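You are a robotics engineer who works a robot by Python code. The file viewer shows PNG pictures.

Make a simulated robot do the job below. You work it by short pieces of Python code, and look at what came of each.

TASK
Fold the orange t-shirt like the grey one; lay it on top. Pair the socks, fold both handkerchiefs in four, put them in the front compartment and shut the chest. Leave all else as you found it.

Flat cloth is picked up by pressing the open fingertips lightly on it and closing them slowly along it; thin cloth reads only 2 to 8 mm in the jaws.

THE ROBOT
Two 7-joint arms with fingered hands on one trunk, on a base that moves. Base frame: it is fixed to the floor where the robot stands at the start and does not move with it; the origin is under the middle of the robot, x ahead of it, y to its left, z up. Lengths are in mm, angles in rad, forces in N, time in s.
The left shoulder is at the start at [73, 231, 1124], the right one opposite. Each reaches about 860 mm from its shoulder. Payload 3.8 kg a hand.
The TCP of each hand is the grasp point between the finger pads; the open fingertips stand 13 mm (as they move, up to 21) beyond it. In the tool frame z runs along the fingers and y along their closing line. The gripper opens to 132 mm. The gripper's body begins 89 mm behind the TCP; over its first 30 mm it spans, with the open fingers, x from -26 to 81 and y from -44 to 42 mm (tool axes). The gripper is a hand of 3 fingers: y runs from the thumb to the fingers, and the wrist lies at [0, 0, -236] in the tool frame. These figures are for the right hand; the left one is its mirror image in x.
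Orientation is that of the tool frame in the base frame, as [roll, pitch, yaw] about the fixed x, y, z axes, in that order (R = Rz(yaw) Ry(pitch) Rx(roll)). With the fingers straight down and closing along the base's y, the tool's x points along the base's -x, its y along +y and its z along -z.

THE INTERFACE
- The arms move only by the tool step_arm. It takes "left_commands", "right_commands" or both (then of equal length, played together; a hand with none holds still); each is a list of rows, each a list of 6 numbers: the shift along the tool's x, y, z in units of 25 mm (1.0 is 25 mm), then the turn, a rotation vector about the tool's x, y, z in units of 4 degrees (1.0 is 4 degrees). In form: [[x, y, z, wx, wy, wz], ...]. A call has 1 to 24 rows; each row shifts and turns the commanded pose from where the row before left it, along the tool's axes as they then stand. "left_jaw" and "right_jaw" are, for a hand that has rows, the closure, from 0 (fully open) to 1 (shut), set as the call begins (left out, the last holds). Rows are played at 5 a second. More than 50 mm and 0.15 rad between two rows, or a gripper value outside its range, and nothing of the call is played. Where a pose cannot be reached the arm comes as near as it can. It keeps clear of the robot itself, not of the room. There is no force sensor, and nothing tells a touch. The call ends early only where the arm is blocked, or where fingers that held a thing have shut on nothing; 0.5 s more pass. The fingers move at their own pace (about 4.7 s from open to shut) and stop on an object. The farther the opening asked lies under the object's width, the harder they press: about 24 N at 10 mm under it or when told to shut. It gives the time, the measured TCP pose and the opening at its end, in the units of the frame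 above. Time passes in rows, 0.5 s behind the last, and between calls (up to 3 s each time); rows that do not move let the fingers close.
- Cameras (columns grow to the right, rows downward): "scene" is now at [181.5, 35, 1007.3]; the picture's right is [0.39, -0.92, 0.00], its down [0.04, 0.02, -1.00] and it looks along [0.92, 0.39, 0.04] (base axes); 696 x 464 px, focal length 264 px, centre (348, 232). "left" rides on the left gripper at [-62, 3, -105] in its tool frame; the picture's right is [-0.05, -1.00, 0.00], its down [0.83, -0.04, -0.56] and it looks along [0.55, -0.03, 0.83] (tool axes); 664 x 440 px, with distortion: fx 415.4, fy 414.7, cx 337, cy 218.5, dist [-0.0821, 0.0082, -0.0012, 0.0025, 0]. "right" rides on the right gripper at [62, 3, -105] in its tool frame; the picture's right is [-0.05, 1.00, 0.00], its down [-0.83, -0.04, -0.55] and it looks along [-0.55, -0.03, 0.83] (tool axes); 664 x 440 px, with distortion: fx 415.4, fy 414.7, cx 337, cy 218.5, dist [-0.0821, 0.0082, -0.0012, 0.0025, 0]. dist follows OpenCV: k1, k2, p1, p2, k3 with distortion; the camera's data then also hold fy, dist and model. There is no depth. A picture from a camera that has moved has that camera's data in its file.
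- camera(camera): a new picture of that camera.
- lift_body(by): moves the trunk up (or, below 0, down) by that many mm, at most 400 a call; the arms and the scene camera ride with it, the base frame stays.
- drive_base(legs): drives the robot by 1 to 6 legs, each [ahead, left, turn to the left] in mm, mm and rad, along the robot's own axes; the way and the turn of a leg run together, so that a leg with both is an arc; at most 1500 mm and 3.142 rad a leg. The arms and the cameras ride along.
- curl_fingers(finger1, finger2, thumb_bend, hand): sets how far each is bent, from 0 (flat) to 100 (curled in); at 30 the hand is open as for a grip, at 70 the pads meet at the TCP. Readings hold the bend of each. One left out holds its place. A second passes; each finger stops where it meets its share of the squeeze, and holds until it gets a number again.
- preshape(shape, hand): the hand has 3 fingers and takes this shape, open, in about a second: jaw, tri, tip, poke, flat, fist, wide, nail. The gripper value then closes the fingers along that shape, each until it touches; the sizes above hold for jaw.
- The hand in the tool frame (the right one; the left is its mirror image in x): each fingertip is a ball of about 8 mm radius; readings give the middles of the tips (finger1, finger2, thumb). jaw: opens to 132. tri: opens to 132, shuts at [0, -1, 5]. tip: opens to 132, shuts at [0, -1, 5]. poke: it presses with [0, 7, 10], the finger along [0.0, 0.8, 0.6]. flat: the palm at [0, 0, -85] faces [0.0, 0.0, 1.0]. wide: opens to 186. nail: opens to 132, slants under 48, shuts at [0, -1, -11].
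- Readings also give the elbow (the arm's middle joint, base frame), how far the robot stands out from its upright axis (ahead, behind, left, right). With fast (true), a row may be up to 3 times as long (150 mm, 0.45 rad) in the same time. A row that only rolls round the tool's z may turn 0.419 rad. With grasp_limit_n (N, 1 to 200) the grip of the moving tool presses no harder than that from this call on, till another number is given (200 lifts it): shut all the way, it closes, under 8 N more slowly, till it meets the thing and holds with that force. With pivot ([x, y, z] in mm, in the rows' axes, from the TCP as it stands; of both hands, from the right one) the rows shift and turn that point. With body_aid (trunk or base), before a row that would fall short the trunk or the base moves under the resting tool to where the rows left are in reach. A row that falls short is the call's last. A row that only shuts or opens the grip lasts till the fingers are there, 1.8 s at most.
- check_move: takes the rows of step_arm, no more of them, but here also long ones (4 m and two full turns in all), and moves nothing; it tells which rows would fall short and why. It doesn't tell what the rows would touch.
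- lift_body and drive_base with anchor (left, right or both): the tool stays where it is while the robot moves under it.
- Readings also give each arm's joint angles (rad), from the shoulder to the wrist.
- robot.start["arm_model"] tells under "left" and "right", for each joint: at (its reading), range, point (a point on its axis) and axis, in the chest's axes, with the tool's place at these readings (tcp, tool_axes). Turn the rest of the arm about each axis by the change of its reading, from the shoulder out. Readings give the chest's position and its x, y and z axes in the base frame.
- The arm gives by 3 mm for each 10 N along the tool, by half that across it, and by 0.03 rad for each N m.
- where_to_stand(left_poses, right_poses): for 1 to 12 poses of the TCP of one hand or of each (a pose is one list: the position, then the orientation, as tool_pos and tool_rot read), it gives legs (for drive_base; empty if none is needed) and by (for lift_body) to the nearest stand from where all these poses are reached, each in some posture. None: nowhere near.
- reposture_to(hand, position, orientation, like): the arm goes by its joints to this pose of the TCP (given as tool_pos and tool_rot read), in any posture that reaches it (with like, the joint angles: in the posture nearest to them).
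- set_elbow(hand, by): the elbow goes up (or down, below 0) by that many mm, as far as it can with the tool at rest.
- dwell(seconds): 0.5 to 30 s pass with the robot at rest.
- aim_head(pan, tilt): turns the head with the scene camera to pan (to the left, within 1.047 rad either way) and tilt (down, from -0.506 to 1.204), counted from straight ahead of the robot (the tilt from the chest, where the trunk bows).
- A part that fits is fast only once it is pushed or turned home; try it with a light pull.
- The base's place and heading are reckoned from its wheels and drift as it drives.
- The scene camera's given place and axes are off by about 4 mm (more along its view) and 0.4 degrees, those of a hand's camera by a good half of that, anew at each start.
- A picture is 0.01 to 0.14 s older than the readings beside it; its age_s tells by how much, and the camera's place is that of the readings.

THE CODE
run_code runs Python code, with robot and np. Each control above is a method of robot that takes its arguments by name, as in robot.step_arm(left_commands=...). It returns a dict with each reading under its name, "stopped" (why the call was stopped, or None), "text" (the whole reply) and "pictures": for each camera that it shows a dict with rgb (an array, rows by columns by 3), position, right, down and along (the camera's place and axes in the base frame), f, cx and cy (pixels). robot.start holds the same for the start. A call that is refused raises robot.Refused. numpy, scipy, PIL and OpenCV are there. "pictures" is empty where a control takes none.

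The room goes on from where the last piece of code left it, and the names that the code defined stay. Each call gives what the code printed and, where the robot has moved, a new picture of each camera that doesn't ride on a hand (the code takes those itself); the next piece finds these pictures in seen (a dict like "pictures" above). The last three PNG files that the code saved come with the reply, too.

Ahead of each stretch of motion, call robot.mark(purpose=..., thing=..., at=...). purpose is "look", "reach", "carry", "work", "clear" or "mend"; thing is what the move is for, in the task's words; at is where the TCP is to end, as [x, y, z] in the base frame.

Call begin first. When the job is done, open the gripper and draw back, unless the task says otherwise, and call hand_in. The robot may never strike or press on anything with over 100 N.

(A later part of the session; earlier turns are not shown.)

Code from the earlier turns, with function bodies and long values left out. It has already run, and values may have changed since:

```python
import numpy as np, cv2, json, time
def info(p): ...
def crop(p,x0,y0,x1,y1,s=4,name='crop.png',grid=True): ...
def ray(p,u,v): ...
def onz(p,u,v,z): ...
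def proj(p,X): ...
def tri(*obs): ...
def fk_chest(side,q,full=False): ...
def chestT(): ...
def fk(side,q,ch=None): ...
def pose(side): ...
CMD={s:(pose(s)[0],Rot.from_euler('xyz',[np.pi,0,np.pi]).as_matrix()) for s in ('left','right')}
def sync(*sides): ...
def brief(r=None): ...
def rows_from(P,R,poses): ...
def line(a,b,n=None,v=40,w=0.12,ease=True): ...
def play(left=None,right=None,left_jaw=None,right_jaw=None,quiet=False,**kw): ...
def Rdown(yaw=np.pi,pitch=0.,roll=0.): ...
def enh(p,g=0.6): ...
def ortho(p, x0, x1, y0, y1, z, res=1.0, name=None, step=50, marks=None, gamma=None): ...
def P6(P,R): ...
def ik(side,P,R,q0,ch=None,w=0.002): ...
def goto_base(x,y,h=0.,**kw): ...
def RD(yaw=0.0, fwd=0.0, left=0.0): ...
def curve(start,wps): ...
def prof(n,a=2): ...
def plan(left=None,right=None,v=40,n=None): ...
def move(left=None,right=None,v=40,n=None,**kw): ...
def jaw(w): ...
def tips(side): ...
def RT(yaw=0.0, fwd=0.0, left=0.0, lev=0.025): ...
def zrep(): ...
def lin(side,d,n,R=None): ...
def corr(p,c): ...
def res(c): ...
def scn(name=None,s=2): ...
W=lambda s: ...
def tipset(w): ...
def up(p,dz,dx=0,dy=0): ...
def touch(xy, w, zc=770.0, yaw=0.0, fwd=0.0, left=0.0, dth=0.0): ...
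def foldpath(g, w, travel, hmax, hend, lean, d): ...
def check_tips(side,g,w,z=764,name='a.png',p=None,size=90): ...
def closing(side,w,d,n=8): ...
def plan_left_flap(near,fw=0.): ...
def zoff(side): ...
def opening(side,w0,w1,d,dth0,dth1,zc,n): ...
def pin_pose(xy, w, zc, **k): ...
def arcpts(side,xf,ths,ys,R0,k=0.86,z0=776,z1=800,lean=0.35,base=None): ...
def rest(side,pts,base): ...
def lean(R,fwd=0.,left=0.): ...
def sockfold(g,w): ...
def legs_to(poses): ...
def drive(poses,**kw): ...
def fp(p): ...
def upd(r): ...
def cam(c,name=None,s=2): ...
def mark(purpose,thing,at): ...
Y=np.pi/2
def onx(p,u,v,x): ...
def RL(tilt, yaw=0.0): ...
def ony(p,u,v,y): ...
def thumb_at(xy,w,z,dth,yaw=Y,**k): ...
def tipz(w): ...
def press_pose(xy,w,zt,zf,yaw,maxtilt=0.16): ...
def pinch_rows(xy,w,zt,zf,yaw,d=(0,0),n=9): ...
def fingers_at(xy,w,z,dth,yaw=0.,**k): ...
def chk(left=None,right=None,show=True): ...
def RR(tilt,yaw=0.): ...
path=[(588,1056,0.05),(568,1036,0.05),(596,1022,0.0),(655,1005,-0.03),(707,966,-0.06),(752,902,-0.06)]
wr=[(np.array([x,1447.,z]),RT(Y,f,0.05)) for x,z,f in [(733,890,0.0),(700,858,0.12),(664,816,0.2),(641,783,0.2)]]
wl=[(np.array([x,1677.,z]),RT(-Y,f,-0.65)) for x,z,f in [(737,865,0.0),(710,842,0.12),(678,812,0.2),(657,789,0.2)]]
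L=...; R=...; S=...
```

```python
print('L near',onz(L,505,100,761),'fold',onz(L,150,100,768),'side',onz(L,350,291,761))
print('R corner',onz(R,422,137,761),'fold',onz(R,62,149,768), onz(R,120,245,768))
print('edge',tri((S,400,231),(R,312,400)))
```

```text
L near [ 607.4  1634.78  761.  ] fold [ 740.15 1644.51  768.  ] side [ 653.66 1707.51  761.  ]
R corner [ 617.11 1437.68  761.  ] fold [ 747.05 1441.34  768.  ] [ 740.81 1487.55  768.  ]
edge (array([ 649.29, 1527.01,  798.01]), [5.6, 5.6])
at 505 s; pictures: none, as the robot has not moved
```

```python
def tip_at(i,P,w,Rm,side='right'):
    t=tipset(w)[i].copy()
    if side=='left': t[0]=-t[0]
    return (np.array(P,float)-Rm@t,Rm)
w=30
Rl=RT(-Y,-0.02,-0.45); T=[Rl@(t*np.array([-1,1,1])) for t in tipset(w)]; print(T)
il=int(np.argmin([t[2] for t in T[:2]]))
move(left=[(np.array([650,1679,786.]),RT(-Y,0.1,-0.58))],right=[(np.array([636,1446,781.]),RT(Y,0.1,0.03))],n=3,quiet=True)
wl=[tip_at(il,(661,1684,775),w,Rl,'left'),tip_at(il,(606,1690,772.5),w,Rl,'left'),tip_at(il,(592,1692,805),w,Rl,'left'),tip_at(il,(610,1700,850),w,RT(-Y+0.3,0,-0.3),'left')]
wr=[thumb_at((645,1446),w,776,-5),thumb_at((620,1445),w,775,-5),thumb_at((606,1443),w,805,-5),thumb_at((615,1430),w,860,-2)]
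if chk(left=wl,right=wr):
    mark('clear','yellow handkerchief',wl[-1][0])
    a=line(CMD['left'],wl[0],n=5)+line(wl[0],wl[1],n=5)+line(wl[1],wl[2],n=2)+line(wl[2],wl[3],n=4)
    b=line(CMD['right'],wr[0],n=5)+line(wr[0],wr[1],n=5)+line(wr[1],wr[2],n=2)+line(wr[2],wr[3],n=4)
    play(left=a,right=b,left_jaw=jaw(w),right_jaw=jaw(w))
    S=scn(); crop(S,220,170,520,300,4,'b.png'); L=cam('left'); R=cam('right')
    ortho(L,560,800,1400,1750,764,0.4,'a.png'); ortho(R,560,800,1400,1750,764,0.4,'c.png')
```

```text
[array([ 23.08, -13.05,   0.34]), array([ 22.98,   8.56, -10.1 ]), array([-22.98,  -1.8 ,  -3.49])]
every row is in reach
t 509.7 stop None base [148.7, 1588.7, 0.0036] chest [184.2, 1587.5, 1097.9] bow 24.2 travel [-396.0, 85.0] head [0.002, 0.497]
  left [ 592.  1684.2  860.5] [-3.072, 0.288, 1.887] w 30.7 q [1.681, 1.166, -1.196, 2.082, -1.531, 1.236, -1.552] elb [477.9, 2030.8, 1101.0] err [0.6 0.2 0.4] 0.004
  right [ 592.5 1430.5  864.9] [3.059, 0.004, -1.57] w 30.4 q [1.799, 1.147, -1.295, 1.986, 1.688, -1.511, -1.902] elb [489.1, 1158.0, 1124.0] err [ 0.1  0.5 -0.7] 0.005
at 510 s; pictures: scene, b.png, a.png, c.png
```

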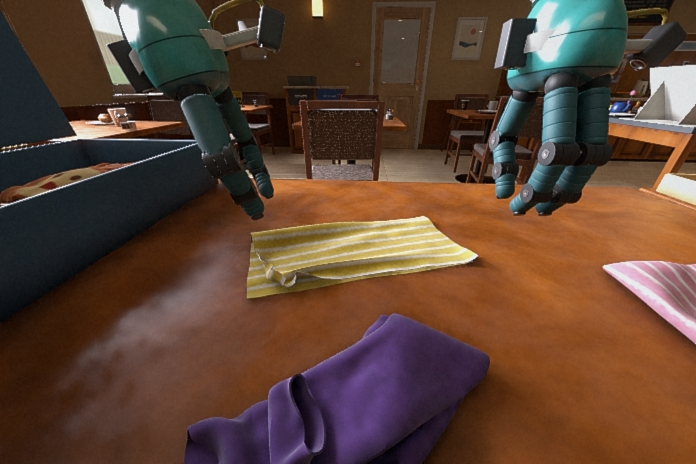

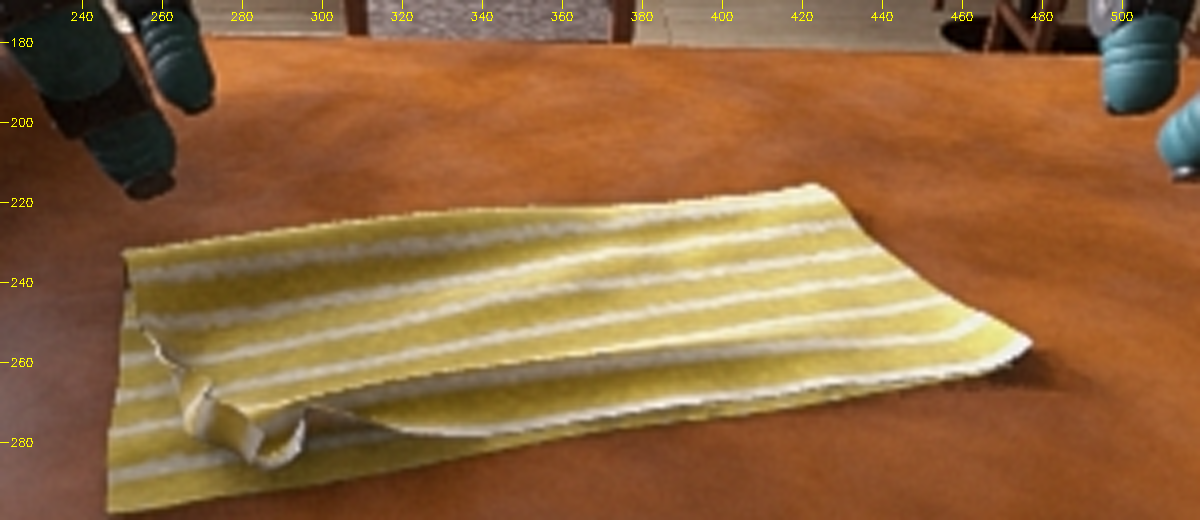

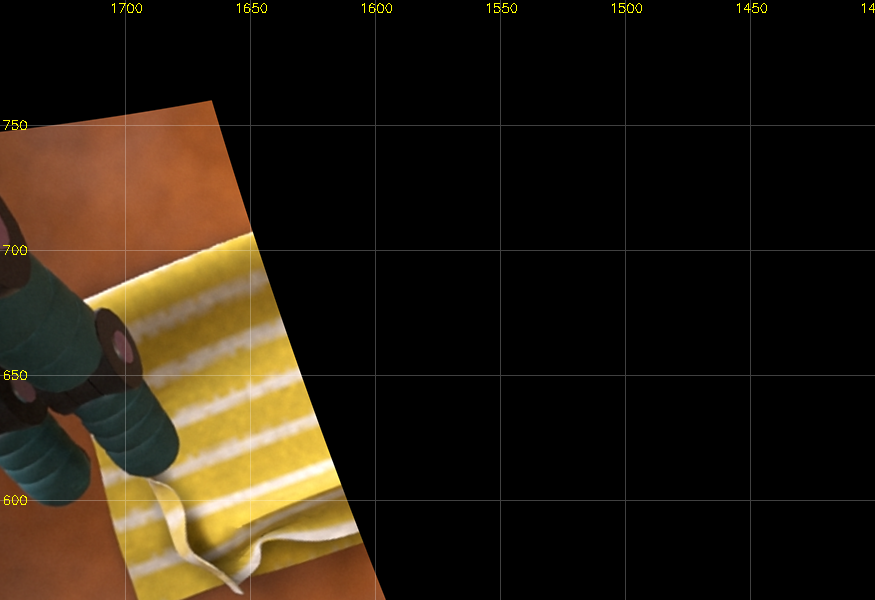

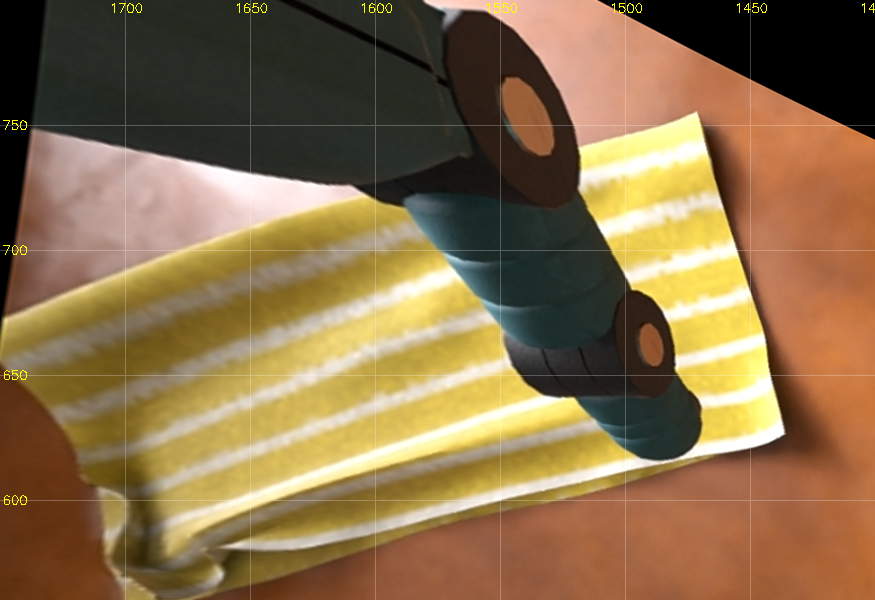

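```python
crop(L,0,0,664,440,2,'a.png'); crop(S,235,235,335,305,10,'b.png'); ortho(S,500,800,1400,1780,762,0.4,'c.png')
```

```text
at 510 s; pictures: a.png, b.png, c.png
```

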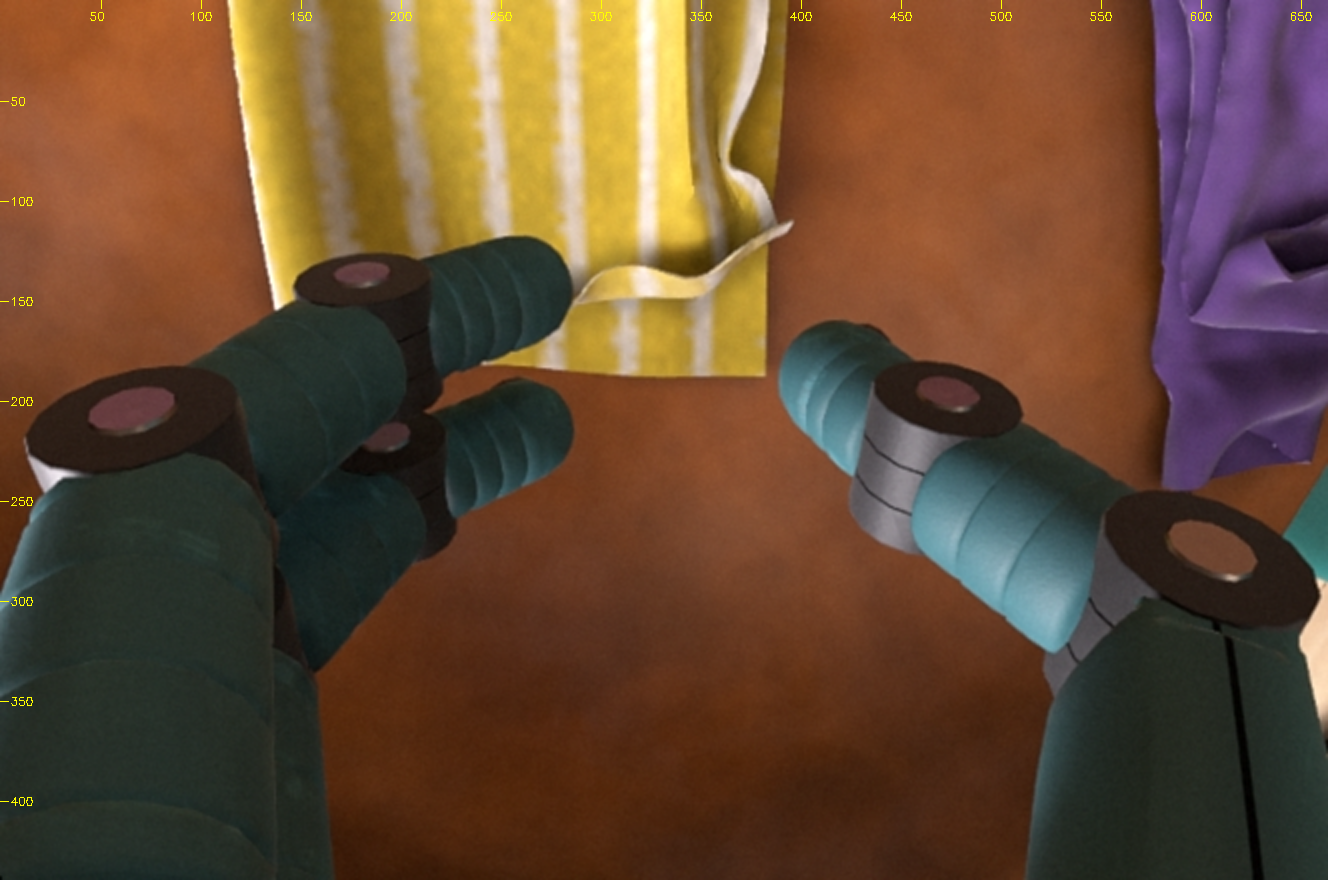

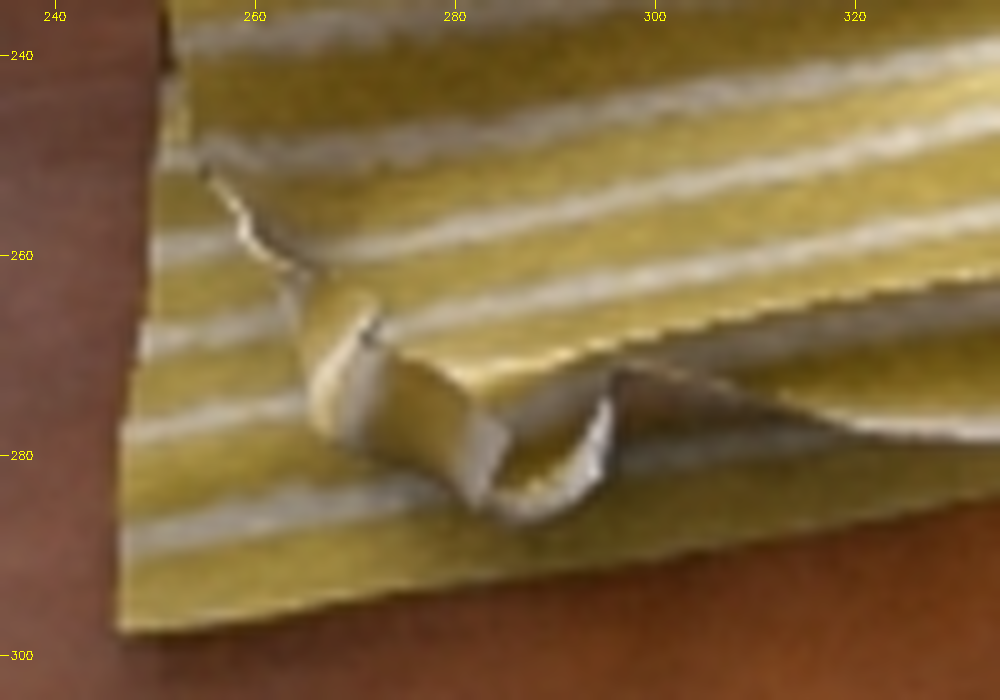

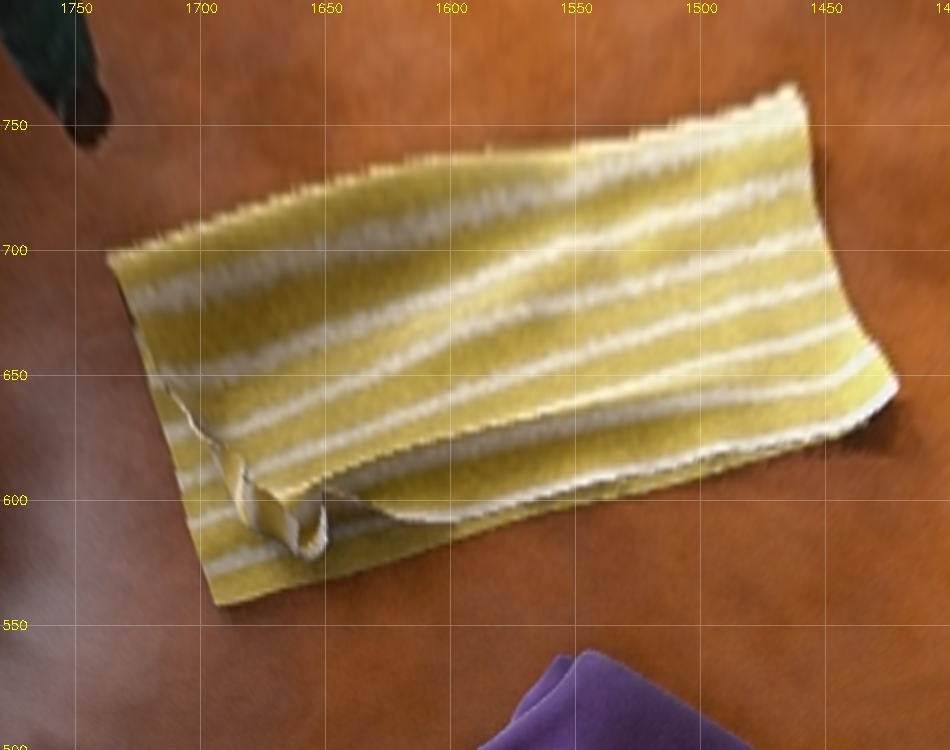

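```python
ya=0.29; u_=np.array([-np.sin(ya),np.cos(ya)]); v_=np.array([np.cos(ya),np.sin(ya)]); C0=np.array([553,1695.])
w=42
s0=fingers_at(C0+30*v_-62*u_,w,805,7,yaw=ya); s1=fingers_at(C0+30*v_-58*u_,w,772,7,yaw=ya); s2=fingers_at(C0+21*v_-14*u_,w,770.3,7,yaw=ya); s3=fingers_at(C0+21*v_-13*u_,w,766,7,yaw=ya)
pin=pin_pose((676,1478),30,768.8,yaw=Y+ya)
if chk(left=[s0,s1,s2],right=[up(pin,30),pin]):
    mark('work','yellow handkerchief',s3[0])
    move(left=[s0],right=[up(pin,30)],left_jaw=jaw(w),quiet=True)
    a=line(CMD['left'],s1,n=3)+line(s1,s2,n=6)+line(s2,s3,n=2); b=line(CMD['right'],pin,n=3)
    play(left=a,right=b); print(zoff('left'),zoff('right'))
    S=scn(); crop(S,220,170,520,310,4,'b.png'); L=cam('left','L92.png',1)
```

```text
every row is in reach
t 515.8 stop None base [148.7, 1588.8, 0.0036] chest [184.1, 1587.4, 1096.9] bow 24.3 travel [-396.0, 85.0] head [0.002, 0.497]
  left [ 584.7 1660.9  776. ] [-3.045, 0.002, -2.856] w 41.9 q [1.653, 0.916, -1.337, 1.995, -1.782, 1.347, 0.169] elb [514.1, 1970.9, 1055.0] err [-0.3 -0.5  1.9] 0.006
  right [ 677.1 1478.4  774.7] [3.108, -0.003, -1.283] w 30.7 q [1.735, 0.845, -1.381, 1.571, 1.506, -1.41, -2.318] elb [529.9, 1231.9, 1068.1] err [0.9 0.4 1.3] 0.005
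1.8590216534997808 1.2531825618979155
at 516 s; pictures: scene, b.png, L92.png
```

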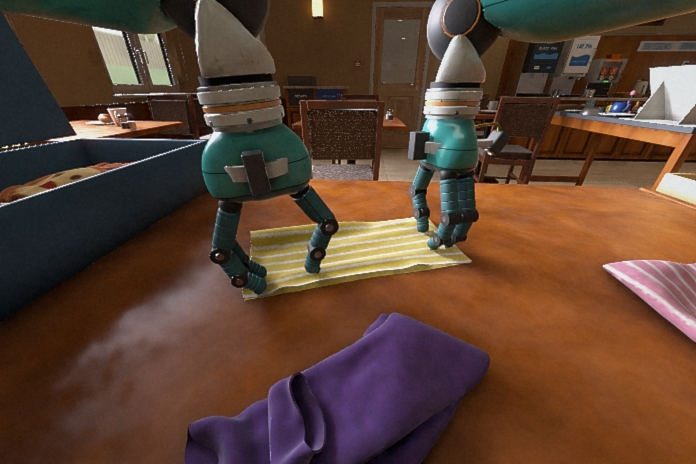

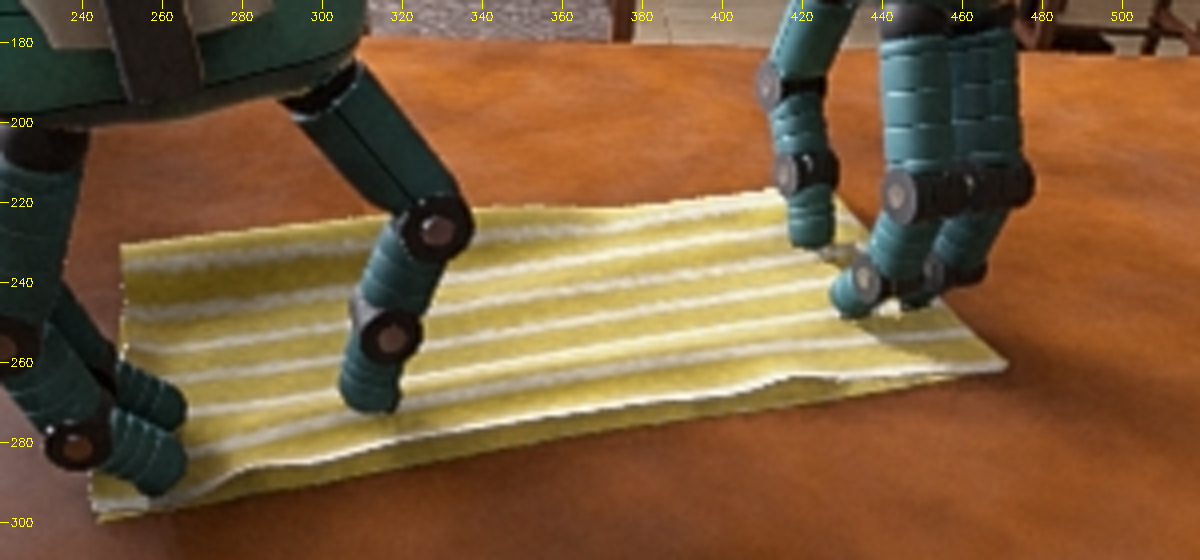

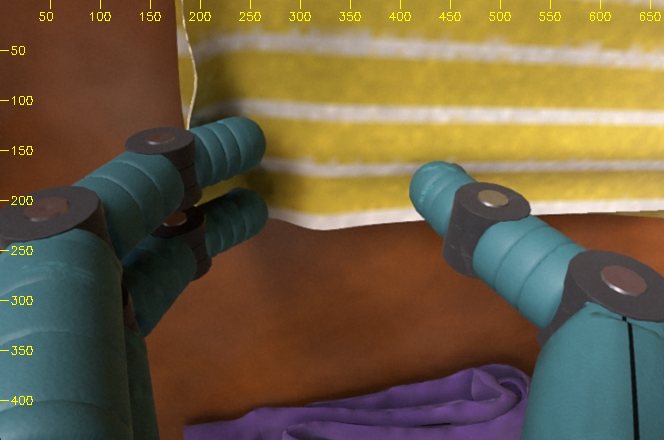

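```python
print(onz(L,178,0,761),onz(L,180,100,761), onz(S,244,298,762), onz(S,251,232,772))
Em=np.array([611,1715.]); cl=Em+(11-(8+w/2))*u_
gl=press_pose(cl,w,766.0,763.8,ya)
wl=[up(CMD['left'],22,6,8),up(gl,28)]
if chk(left=wl+[gl]):
    mark('reach','yellow handkerchief',gl[0])
    move(left=wl,v=22)
    L=check_tips('left',gl,w,762,'a.png'); S=scn(); crop(S,220,170,520,310,4,'b.png')
```

```text
[ 620.66 1715.65  761.  ] [ 594.71 1711.04  761.  ] [ 556.22 1695.74  762.  ] [ 678.51 1728.36  772.  ]
every row is in reach
t 517.1 stop None base [148.7, 1588.8, 0.0036] chest [184.4, 1587.5, 1096.9] bow 24.3 travel [-396.0, 85.0] head [0.002, 0.497]
  left [ 615.8 1697.1  798.2] [-3.124, -0.003, -2.857] w 41.9 q [1.7, 0.962, -1.318, 1.895, -1.682, 1.431, 0.03] elb [513.0, 1979.1, 1074.2] err [-0.3 -0.7  0.8] 0.008
  right [ 677.2 1478.4  774.8] [3.108, -0.003, -1.283] w 30.1 q [1.735, 0.845, -1.381, 1.571, 1.506, -1.41, -2.318] elb [529.9, 1231.9, 1068.1] err [1.  0.4 1.4] 0.005
at 517 s; pictures: scene, a.png, b.png
```

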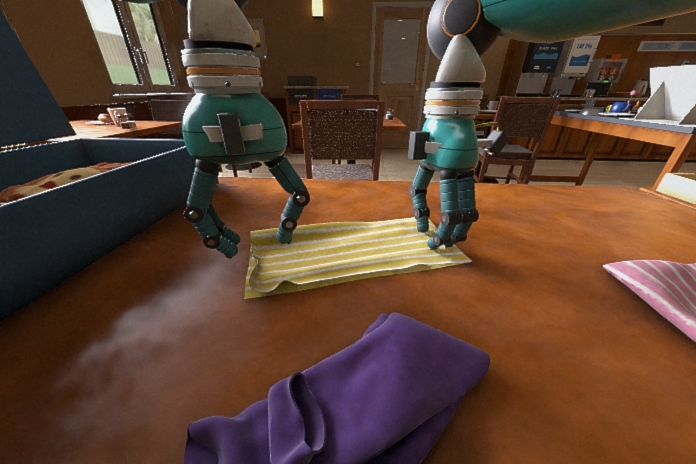

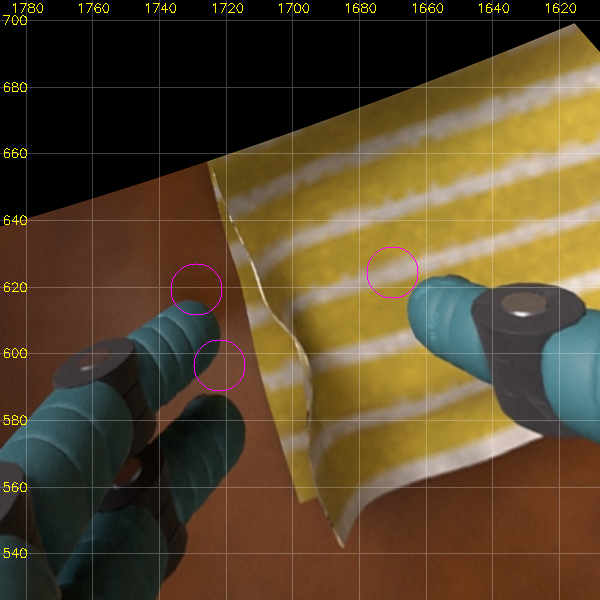

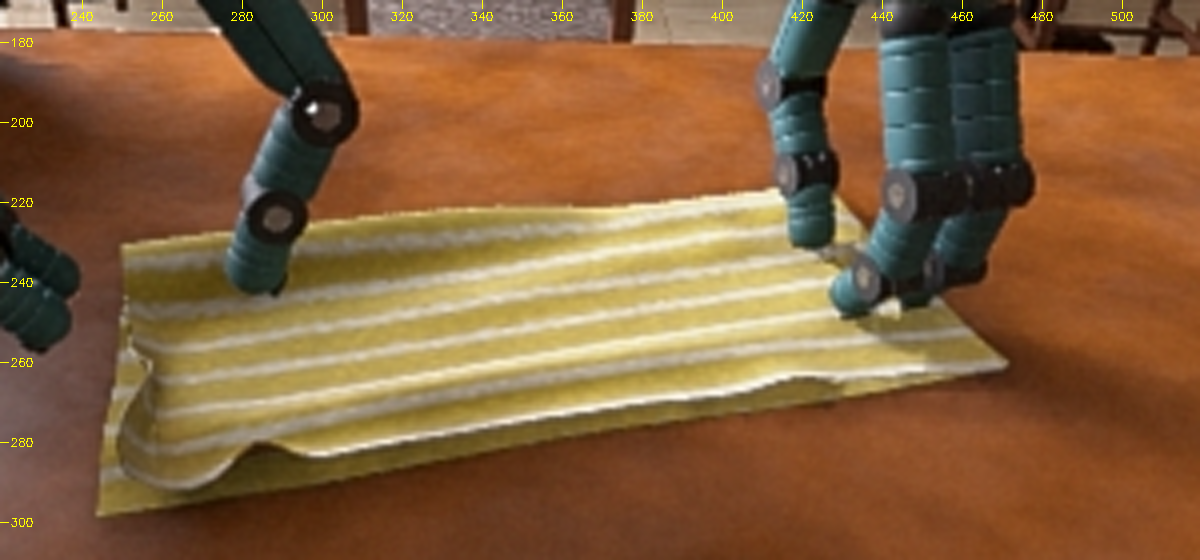

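```python
w=42; cl=cl+3*v_
gl=press_pose(cl,w,766.0,763.8,ya)
move(left=[gl],v=12,quiet=True); z0=zoff('left'); print(z0,tips('left'))
zf=763.8+z0-3.0
pr=pinch_rows(cl,w,zf+2.3,zf,ya,d=-u_*0.8,n=11)
mark('work','yellow handkerchief',pr[-1][0])
play(left=pr,left_jaw=1.0,quiet=True); print(zoff('left'))
P=CMD['left'][0]; Pp=P[:2].copy()
wl=[(np.array([*(Pp-8*u_),815.]),RT(ya))]; wr=[up(CMD['right'],50,0,-25)]
if chk(left=wl,right=wr):
    move(left=wl,right=wr,v=18)
    S=scn(); crop(S,220,150,520,310,4,'b.png'); L=cam('left','L93.png',1)
```

```text
2.7503313723153724 [[ 622.39 1728.92  766.39]
 [ 598.47 1723.77  767.01]
 [ 626.8  1669.27  768.61]]
5.781408956714813
every row is in reach
t 522.8 stop None base [148.7, 1588.8, 0.0036] chest [184.8, 1587.5, 1096.8] bow 24.3 travel [-396.0, 85.0] head [0.002, 0.497]
  left [ 626.6 1674.4  815.5] [3.117, -0.004, -2.849] w 0.0 q [1.775, 0.874, -1.33, 1.808, -1.637, 1.494, 0.045] elb [528.1, 1949.0, 1083.8] err [ 0.6 -0.7  0.5] 0.005
  right [ 677.2 1452.9  823. ] [3.105, -0.002, -1.283] w 31.0 q [1.794, 0.948, -1.351, 1.635, 1.583, -1.471, -2.346] elb [520.9, 1208.9, 1097.1] err [ 1.  -0.1 -0.4] 0.003
at 523 s; pictures: scene, b.png, L93.png
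```

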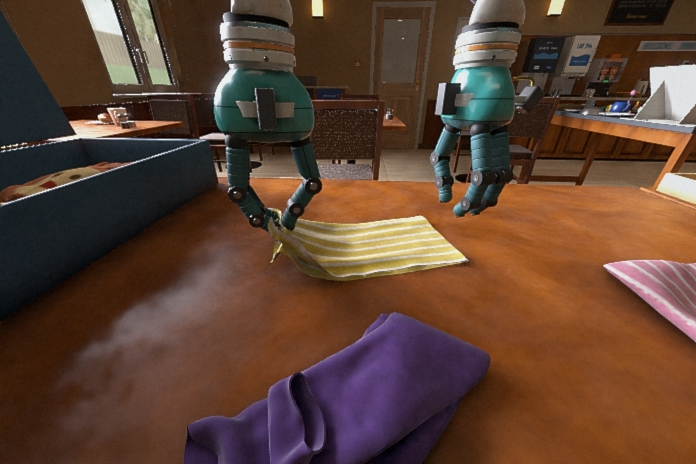

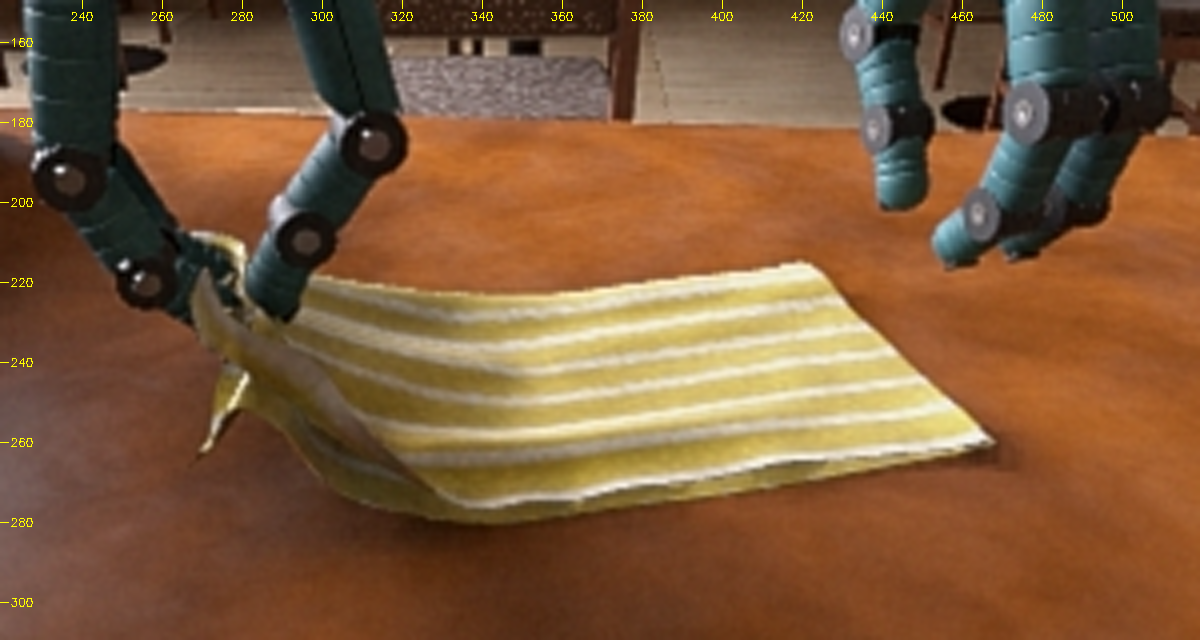

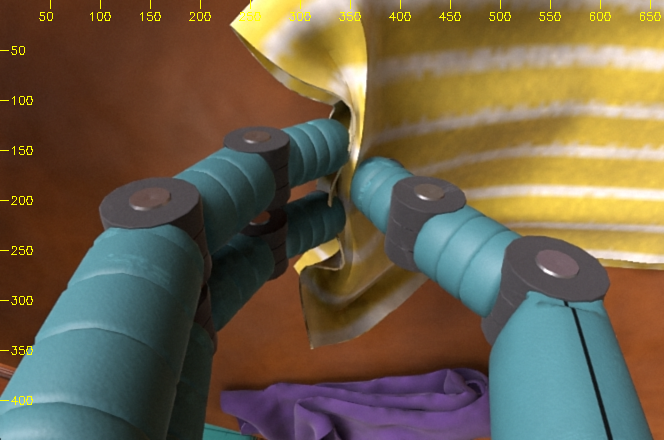

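```python
a_=onz(S,468,260,764); b_=onz(S,423,217,772); print(a_,b_)
Rm=(a_[:2]+b_[:2])/2+np.array([-3,4]); T=Rm+52*u_; P0=CMD['left'][0][:2]; print(T,np.linalg.norm(T-P0))
wl=[(np.array([*(P0+(T-P0)*t),z]),RT(ya,-l*np.sin(ya),l*np.cos(ya))) for t,z,l in [(0.25,848.,0.03),(0.55,855.,0.1),(0.83,828.,0.17),(1.0,786.,0.2)]]
wr=[(np.array([650,1370,870.]),RT(1.4)),(np.array([600,1290,900.]),RT(0.9))]
if chk(left=wl,right=wr):
    mark('work','yellow handkerchief',wl[-1][0])
    move(left=wl,right=wr,v=18)
    S=scn(); crop(S,300,160,520,300,5,'b.png'); L=cam('left','L94.png',1)
```

```text
[ 627.72 1440.46  764.  ] [ 735.24 1472.43  772.  ]
[ 663.61 1510.27] 169.01716215813377
every row is in reach
t 527.3 stop None base [148.7, 1588.8, 0.0036] chest [184.2, 1587.6, 1097.6] bow 24.2 travel [-396.0, 85.0] head [0.002, 0.497]
  left [ 664.  1509.7  786.2] [2.924, 0.003, -2.857] w 0.0 q [1.932, 0.159, -1.429, 0.915, -1.618, 1.625, -0.122] elb [534.1, 1717.9, 1066.0] err [ 0.4 -0.6  0.2] 0.009
  right [ 600.4 1289.7  899.7] [3.119, 0.003, -2.242] w 31.0 q [1.745, 1.557, -1.253, 2.019, 1.747, -1.475, -1.597] elb [391.9, 1077.0, 1159.0] err [ 0.4 -0.3 -0.3] 0.004
at 527 s; pictures: scene, b.png, L94.png
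```

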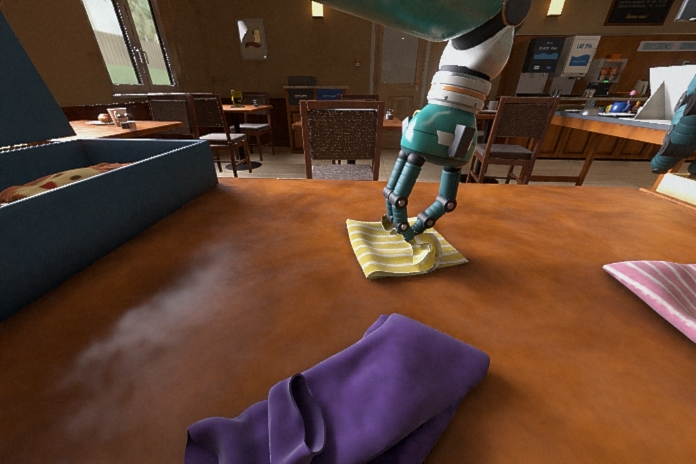

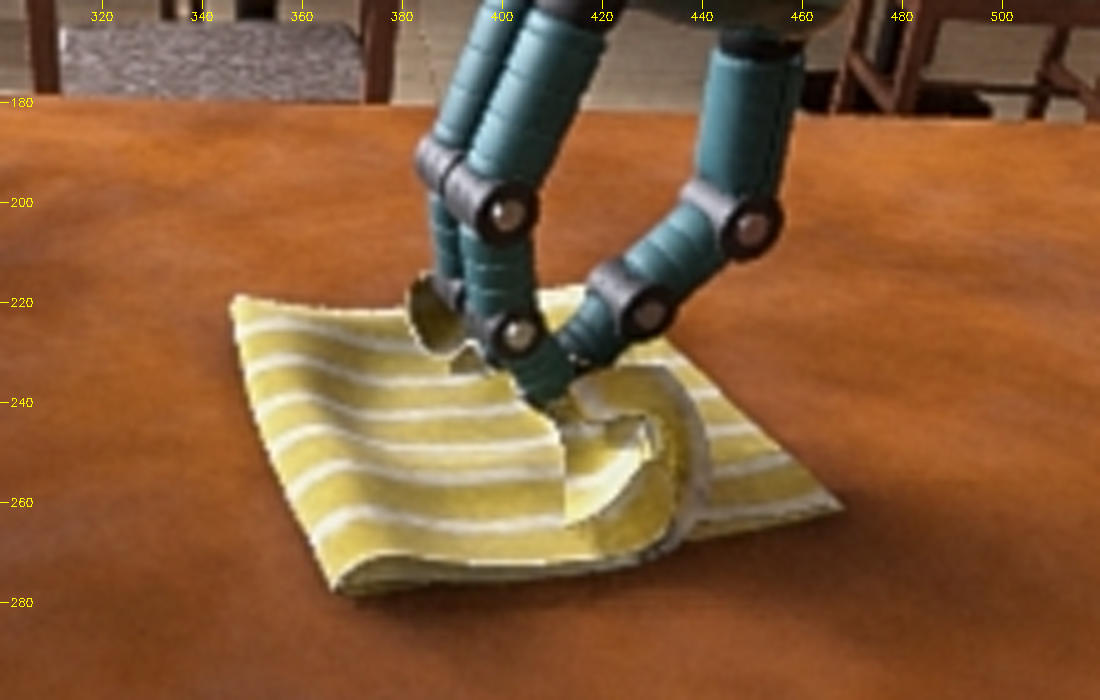

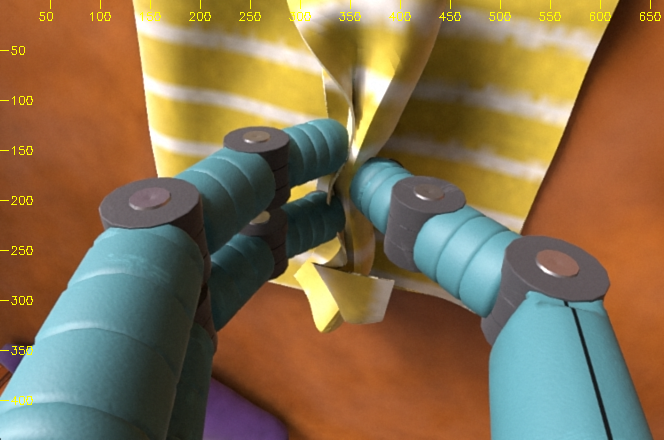

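```python
pf=onz(L,150,130,772); pe=onz(L,572,115,762); print(pf,pe,(pf-pe)[:2]@u_)
w=44
f1=fingers_at(T+26*u_-2*v_,w,778,8,yaw=ya)
if chk(left=[f1]):
    mark('work','yellow handkerchief',f1[0])
    play(left=line(CMD['left'],f1,n=8),left_jaw=jaw(w))
    S=scn(); crop(S,300,160,520,300,5,'b.png'); L=cam('left','L95.png',2)
```

```text
[ 650.46 1579.3   772.  ] [ 706.33 1456.8   762.  ] 133.36252253412908
every row is in reach
t 529.2 stop None base [148.7, 1588.8, 0.0036] chest [184.3, 1587.7, 1097.5] bow 24.2 travel [-396.0, 85.0] head [0.002, 0.497]
  left [ 662.6 1505.7  787. ] [-3.037, 0.005, -2.856] w 45.1 q [1.829, 0.421, -1.349, 1.342, -1.698, 1.363, 0.026] elb [550.0, 1807.1, 1056.0] err [-0.  -0.9  0.4] 0.006
  right [ 600.6 1290.   899.4] [3.119, 0.003, -2.24] w 31.0 q [1.745, 1.555, -1.253, 2.019, 1.747, -1.475, -1.599] elb [391.9, 1077.0, 1159.0] err [ 0.6  0.  -0.6] 0.004
at 529 s; pictures: scene, b.png, L95.png
```

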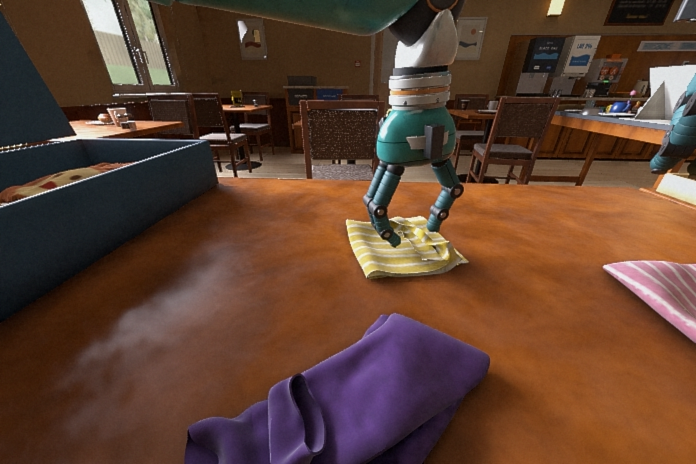

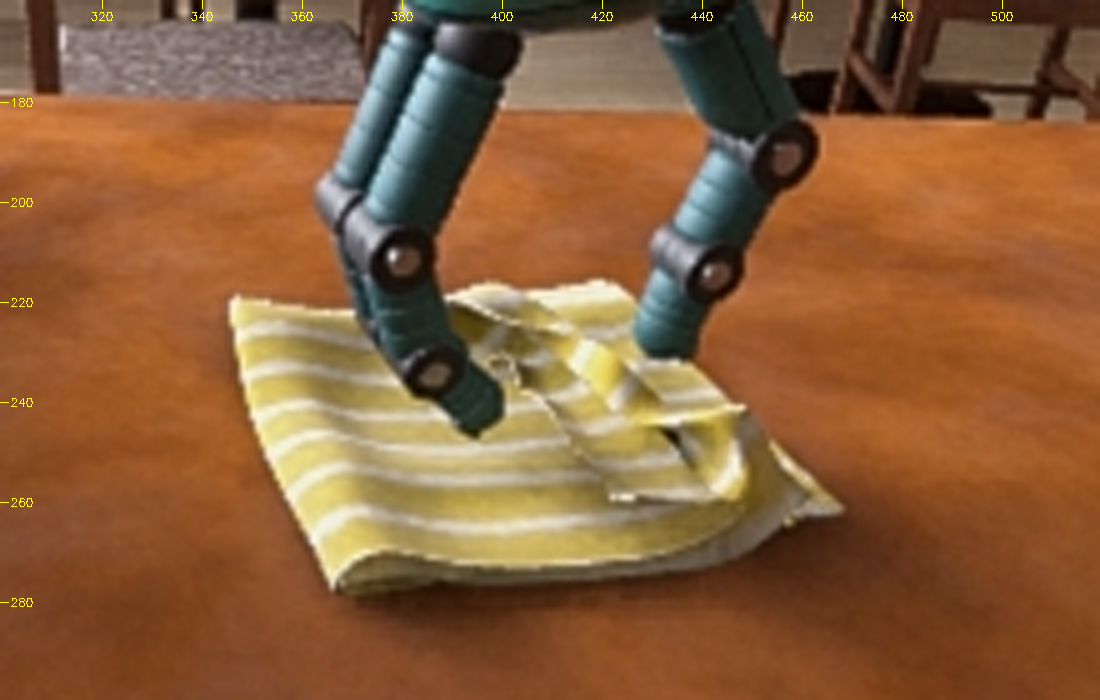

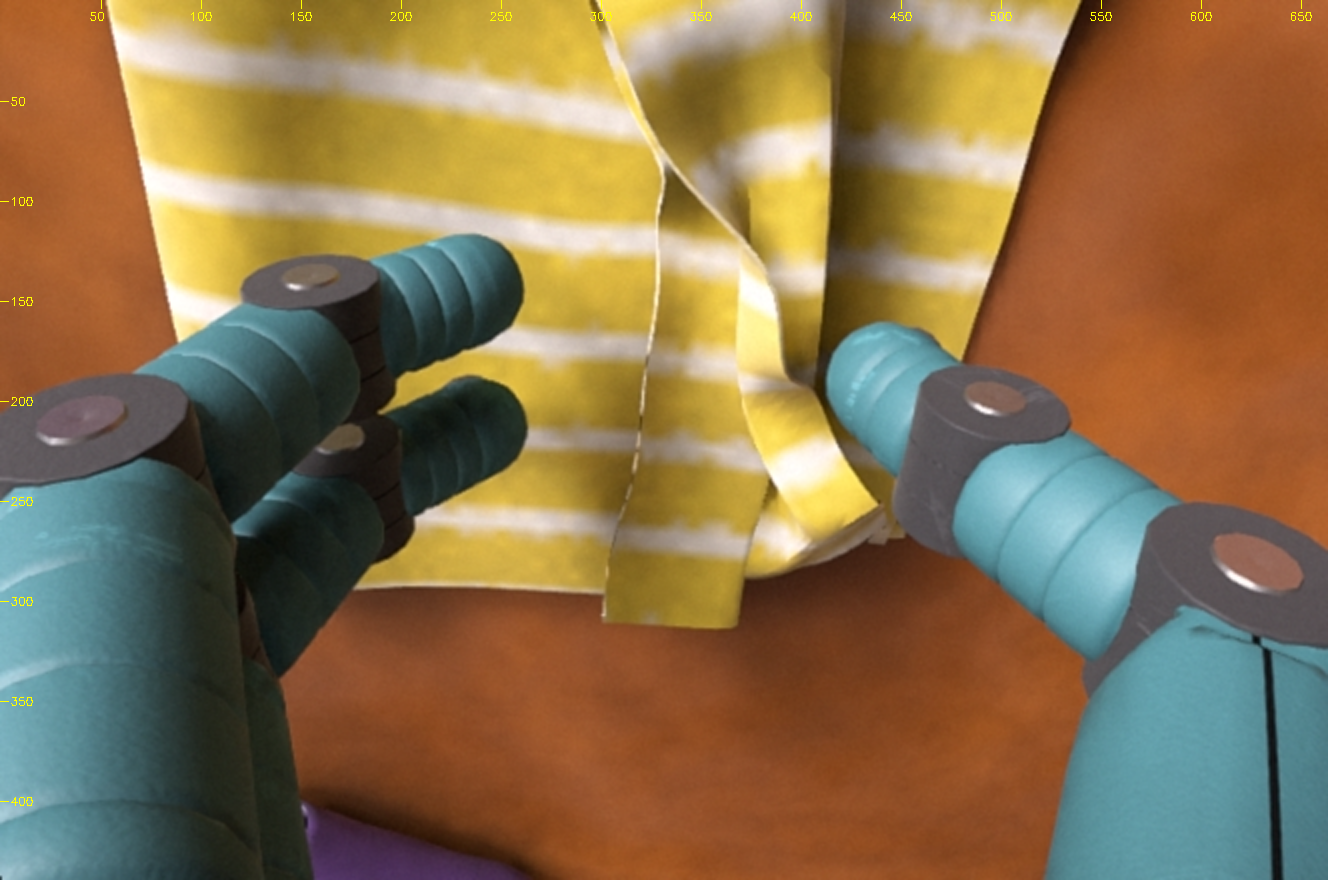

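```python
f2=fingers_at(T+12*u_+3*v_,w,775.5,14,yaw=ya); f3=fingers_at(T-48*u_+5*v_,w,774.5,14,yaw=ya); f4=fingers_at(T-56*u_+3*v_,w,815,8,yaw=ya)
if chk(left=[f2,f3,f4]):
    mark('work','yellow handkerchief',f3[0])
    play(left=line(CMD['left'],f2,n=2)+line(f2,f3,n=7)+line(f3,f4,n=3))
    S=scn(); crop(S,300,160,520,300,5,'b.png'); L=cam('left','L96.png',1); ortho(S,560,800,1400,1660,768,0.3,'a.png',step=20)
```

```text
every row is in reach
t 532.1 stop None base [148.7, 1588.8, 0.0036] chest [184.3, 1587.7, 1097.5] bow 24.2 travel [-396.0, 85.0] head [0.002, 0.497]
  left [ 690.9 1428.7  824.3] [-3.033, 0.002, -2.854] w 45.1 q [1.958, 0.145, -1.299, 0.881, -1.634, 1.412, -0.141] elb [533.1, 1711.0, 1076.9] err [ 0.  -0.7  0.7] 0.005
  right [ 600.6 1290.1  899.3] [3.119, 0.003, -2.24] w 31.0 q [1.745, 1.555, -1.253, 2.019, 1.747, -1.475, -1.599] elb [391.9, 1077.0, 1159.0] err [ 0.6  0.1 -0.7] 0.004
at 532 s; pictures: scene, b.png, L96.png, a.png
```

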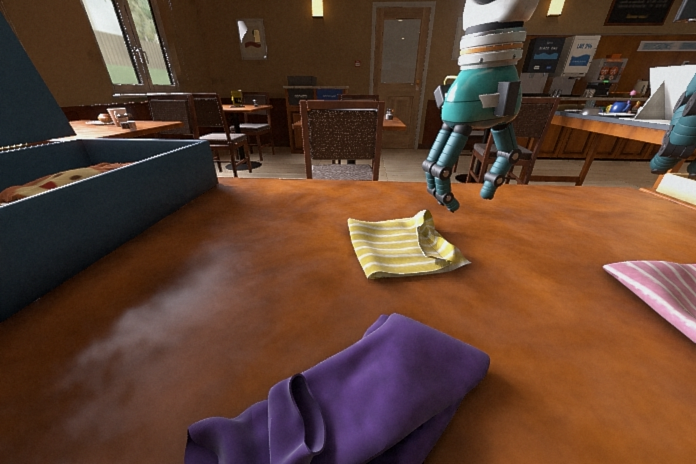

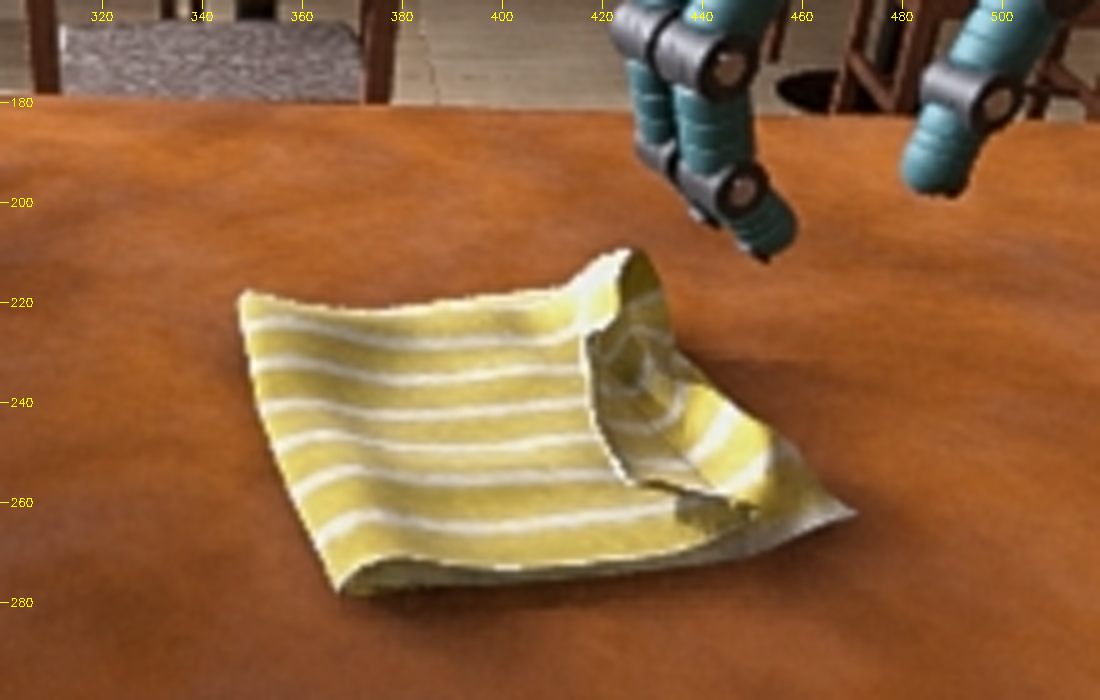

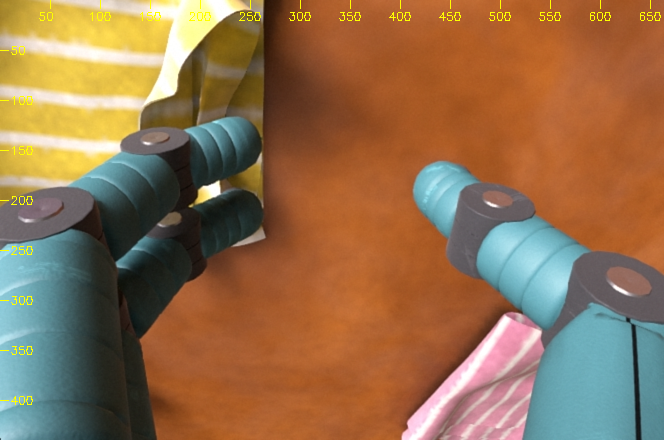

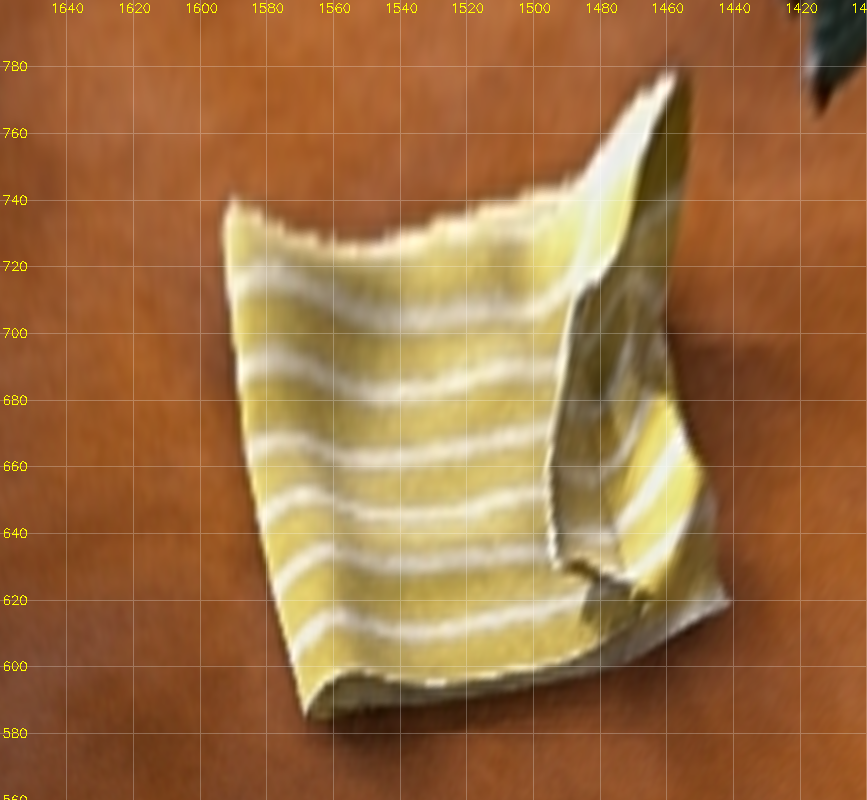

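```python
f1=fingers_at(T+8*u_-18*v_,w,812,12,yaw=ya); f2=fingers_at(T+12*u_-18*v_,w,774,14,yaw=ya); f3=fingers_at(T-36*u_-18*v_,w,773.5,14,yaw=ya); f4=fingers_at(T-36*u_-18*v_,w,766.5,14,yaw=ya)
if chk(left=[f1,f2,f3,f4]):
    mark('work','yellow handkerchief',f4[0])
    play(left=line(CMD['left'],f1,n=4)+line(f1,f2,n=3)+line(f2,f3,n=6)+line(f3,f4,n=2)+[f4]*5); print(zoff('left'))
    S=scn(); crop(S,300,160,520,300,5,'b.png'); L=cam('left','L97.png',1)
```

```text
every row is in reach
t 536.3 stop None base [148.7, 1588.8, 0.0036] chest [184.1, 1587.7, 1097.5] bow 24.2 travel [-396.0, 85.0] head [0.002, 0.497]
  left [ 664.9 1443.   779.7] [-2.939, 0.001, -2.852] w 44.2 q [1.827, 0.284, -1.33, 1.197, -1.733, 1.272, 0.017] elb [543.1, 1764.8, 1045.0] err [ 0.2 -0.6  1.7] 0.005
  right [ 600.4 1290.   899.3] [3.119, 0.003, -2.24] w 31.0 q [1.745, 1.555, -1.253, 2.019, 1.747, -1.475, -1.599] elb [391.9, 1077.0, 1159.0] err [ 0.4  0.  -0.7] 0.004
1.6516683890496324
at 536 s; pictures: scene, b.png, L97.png
```

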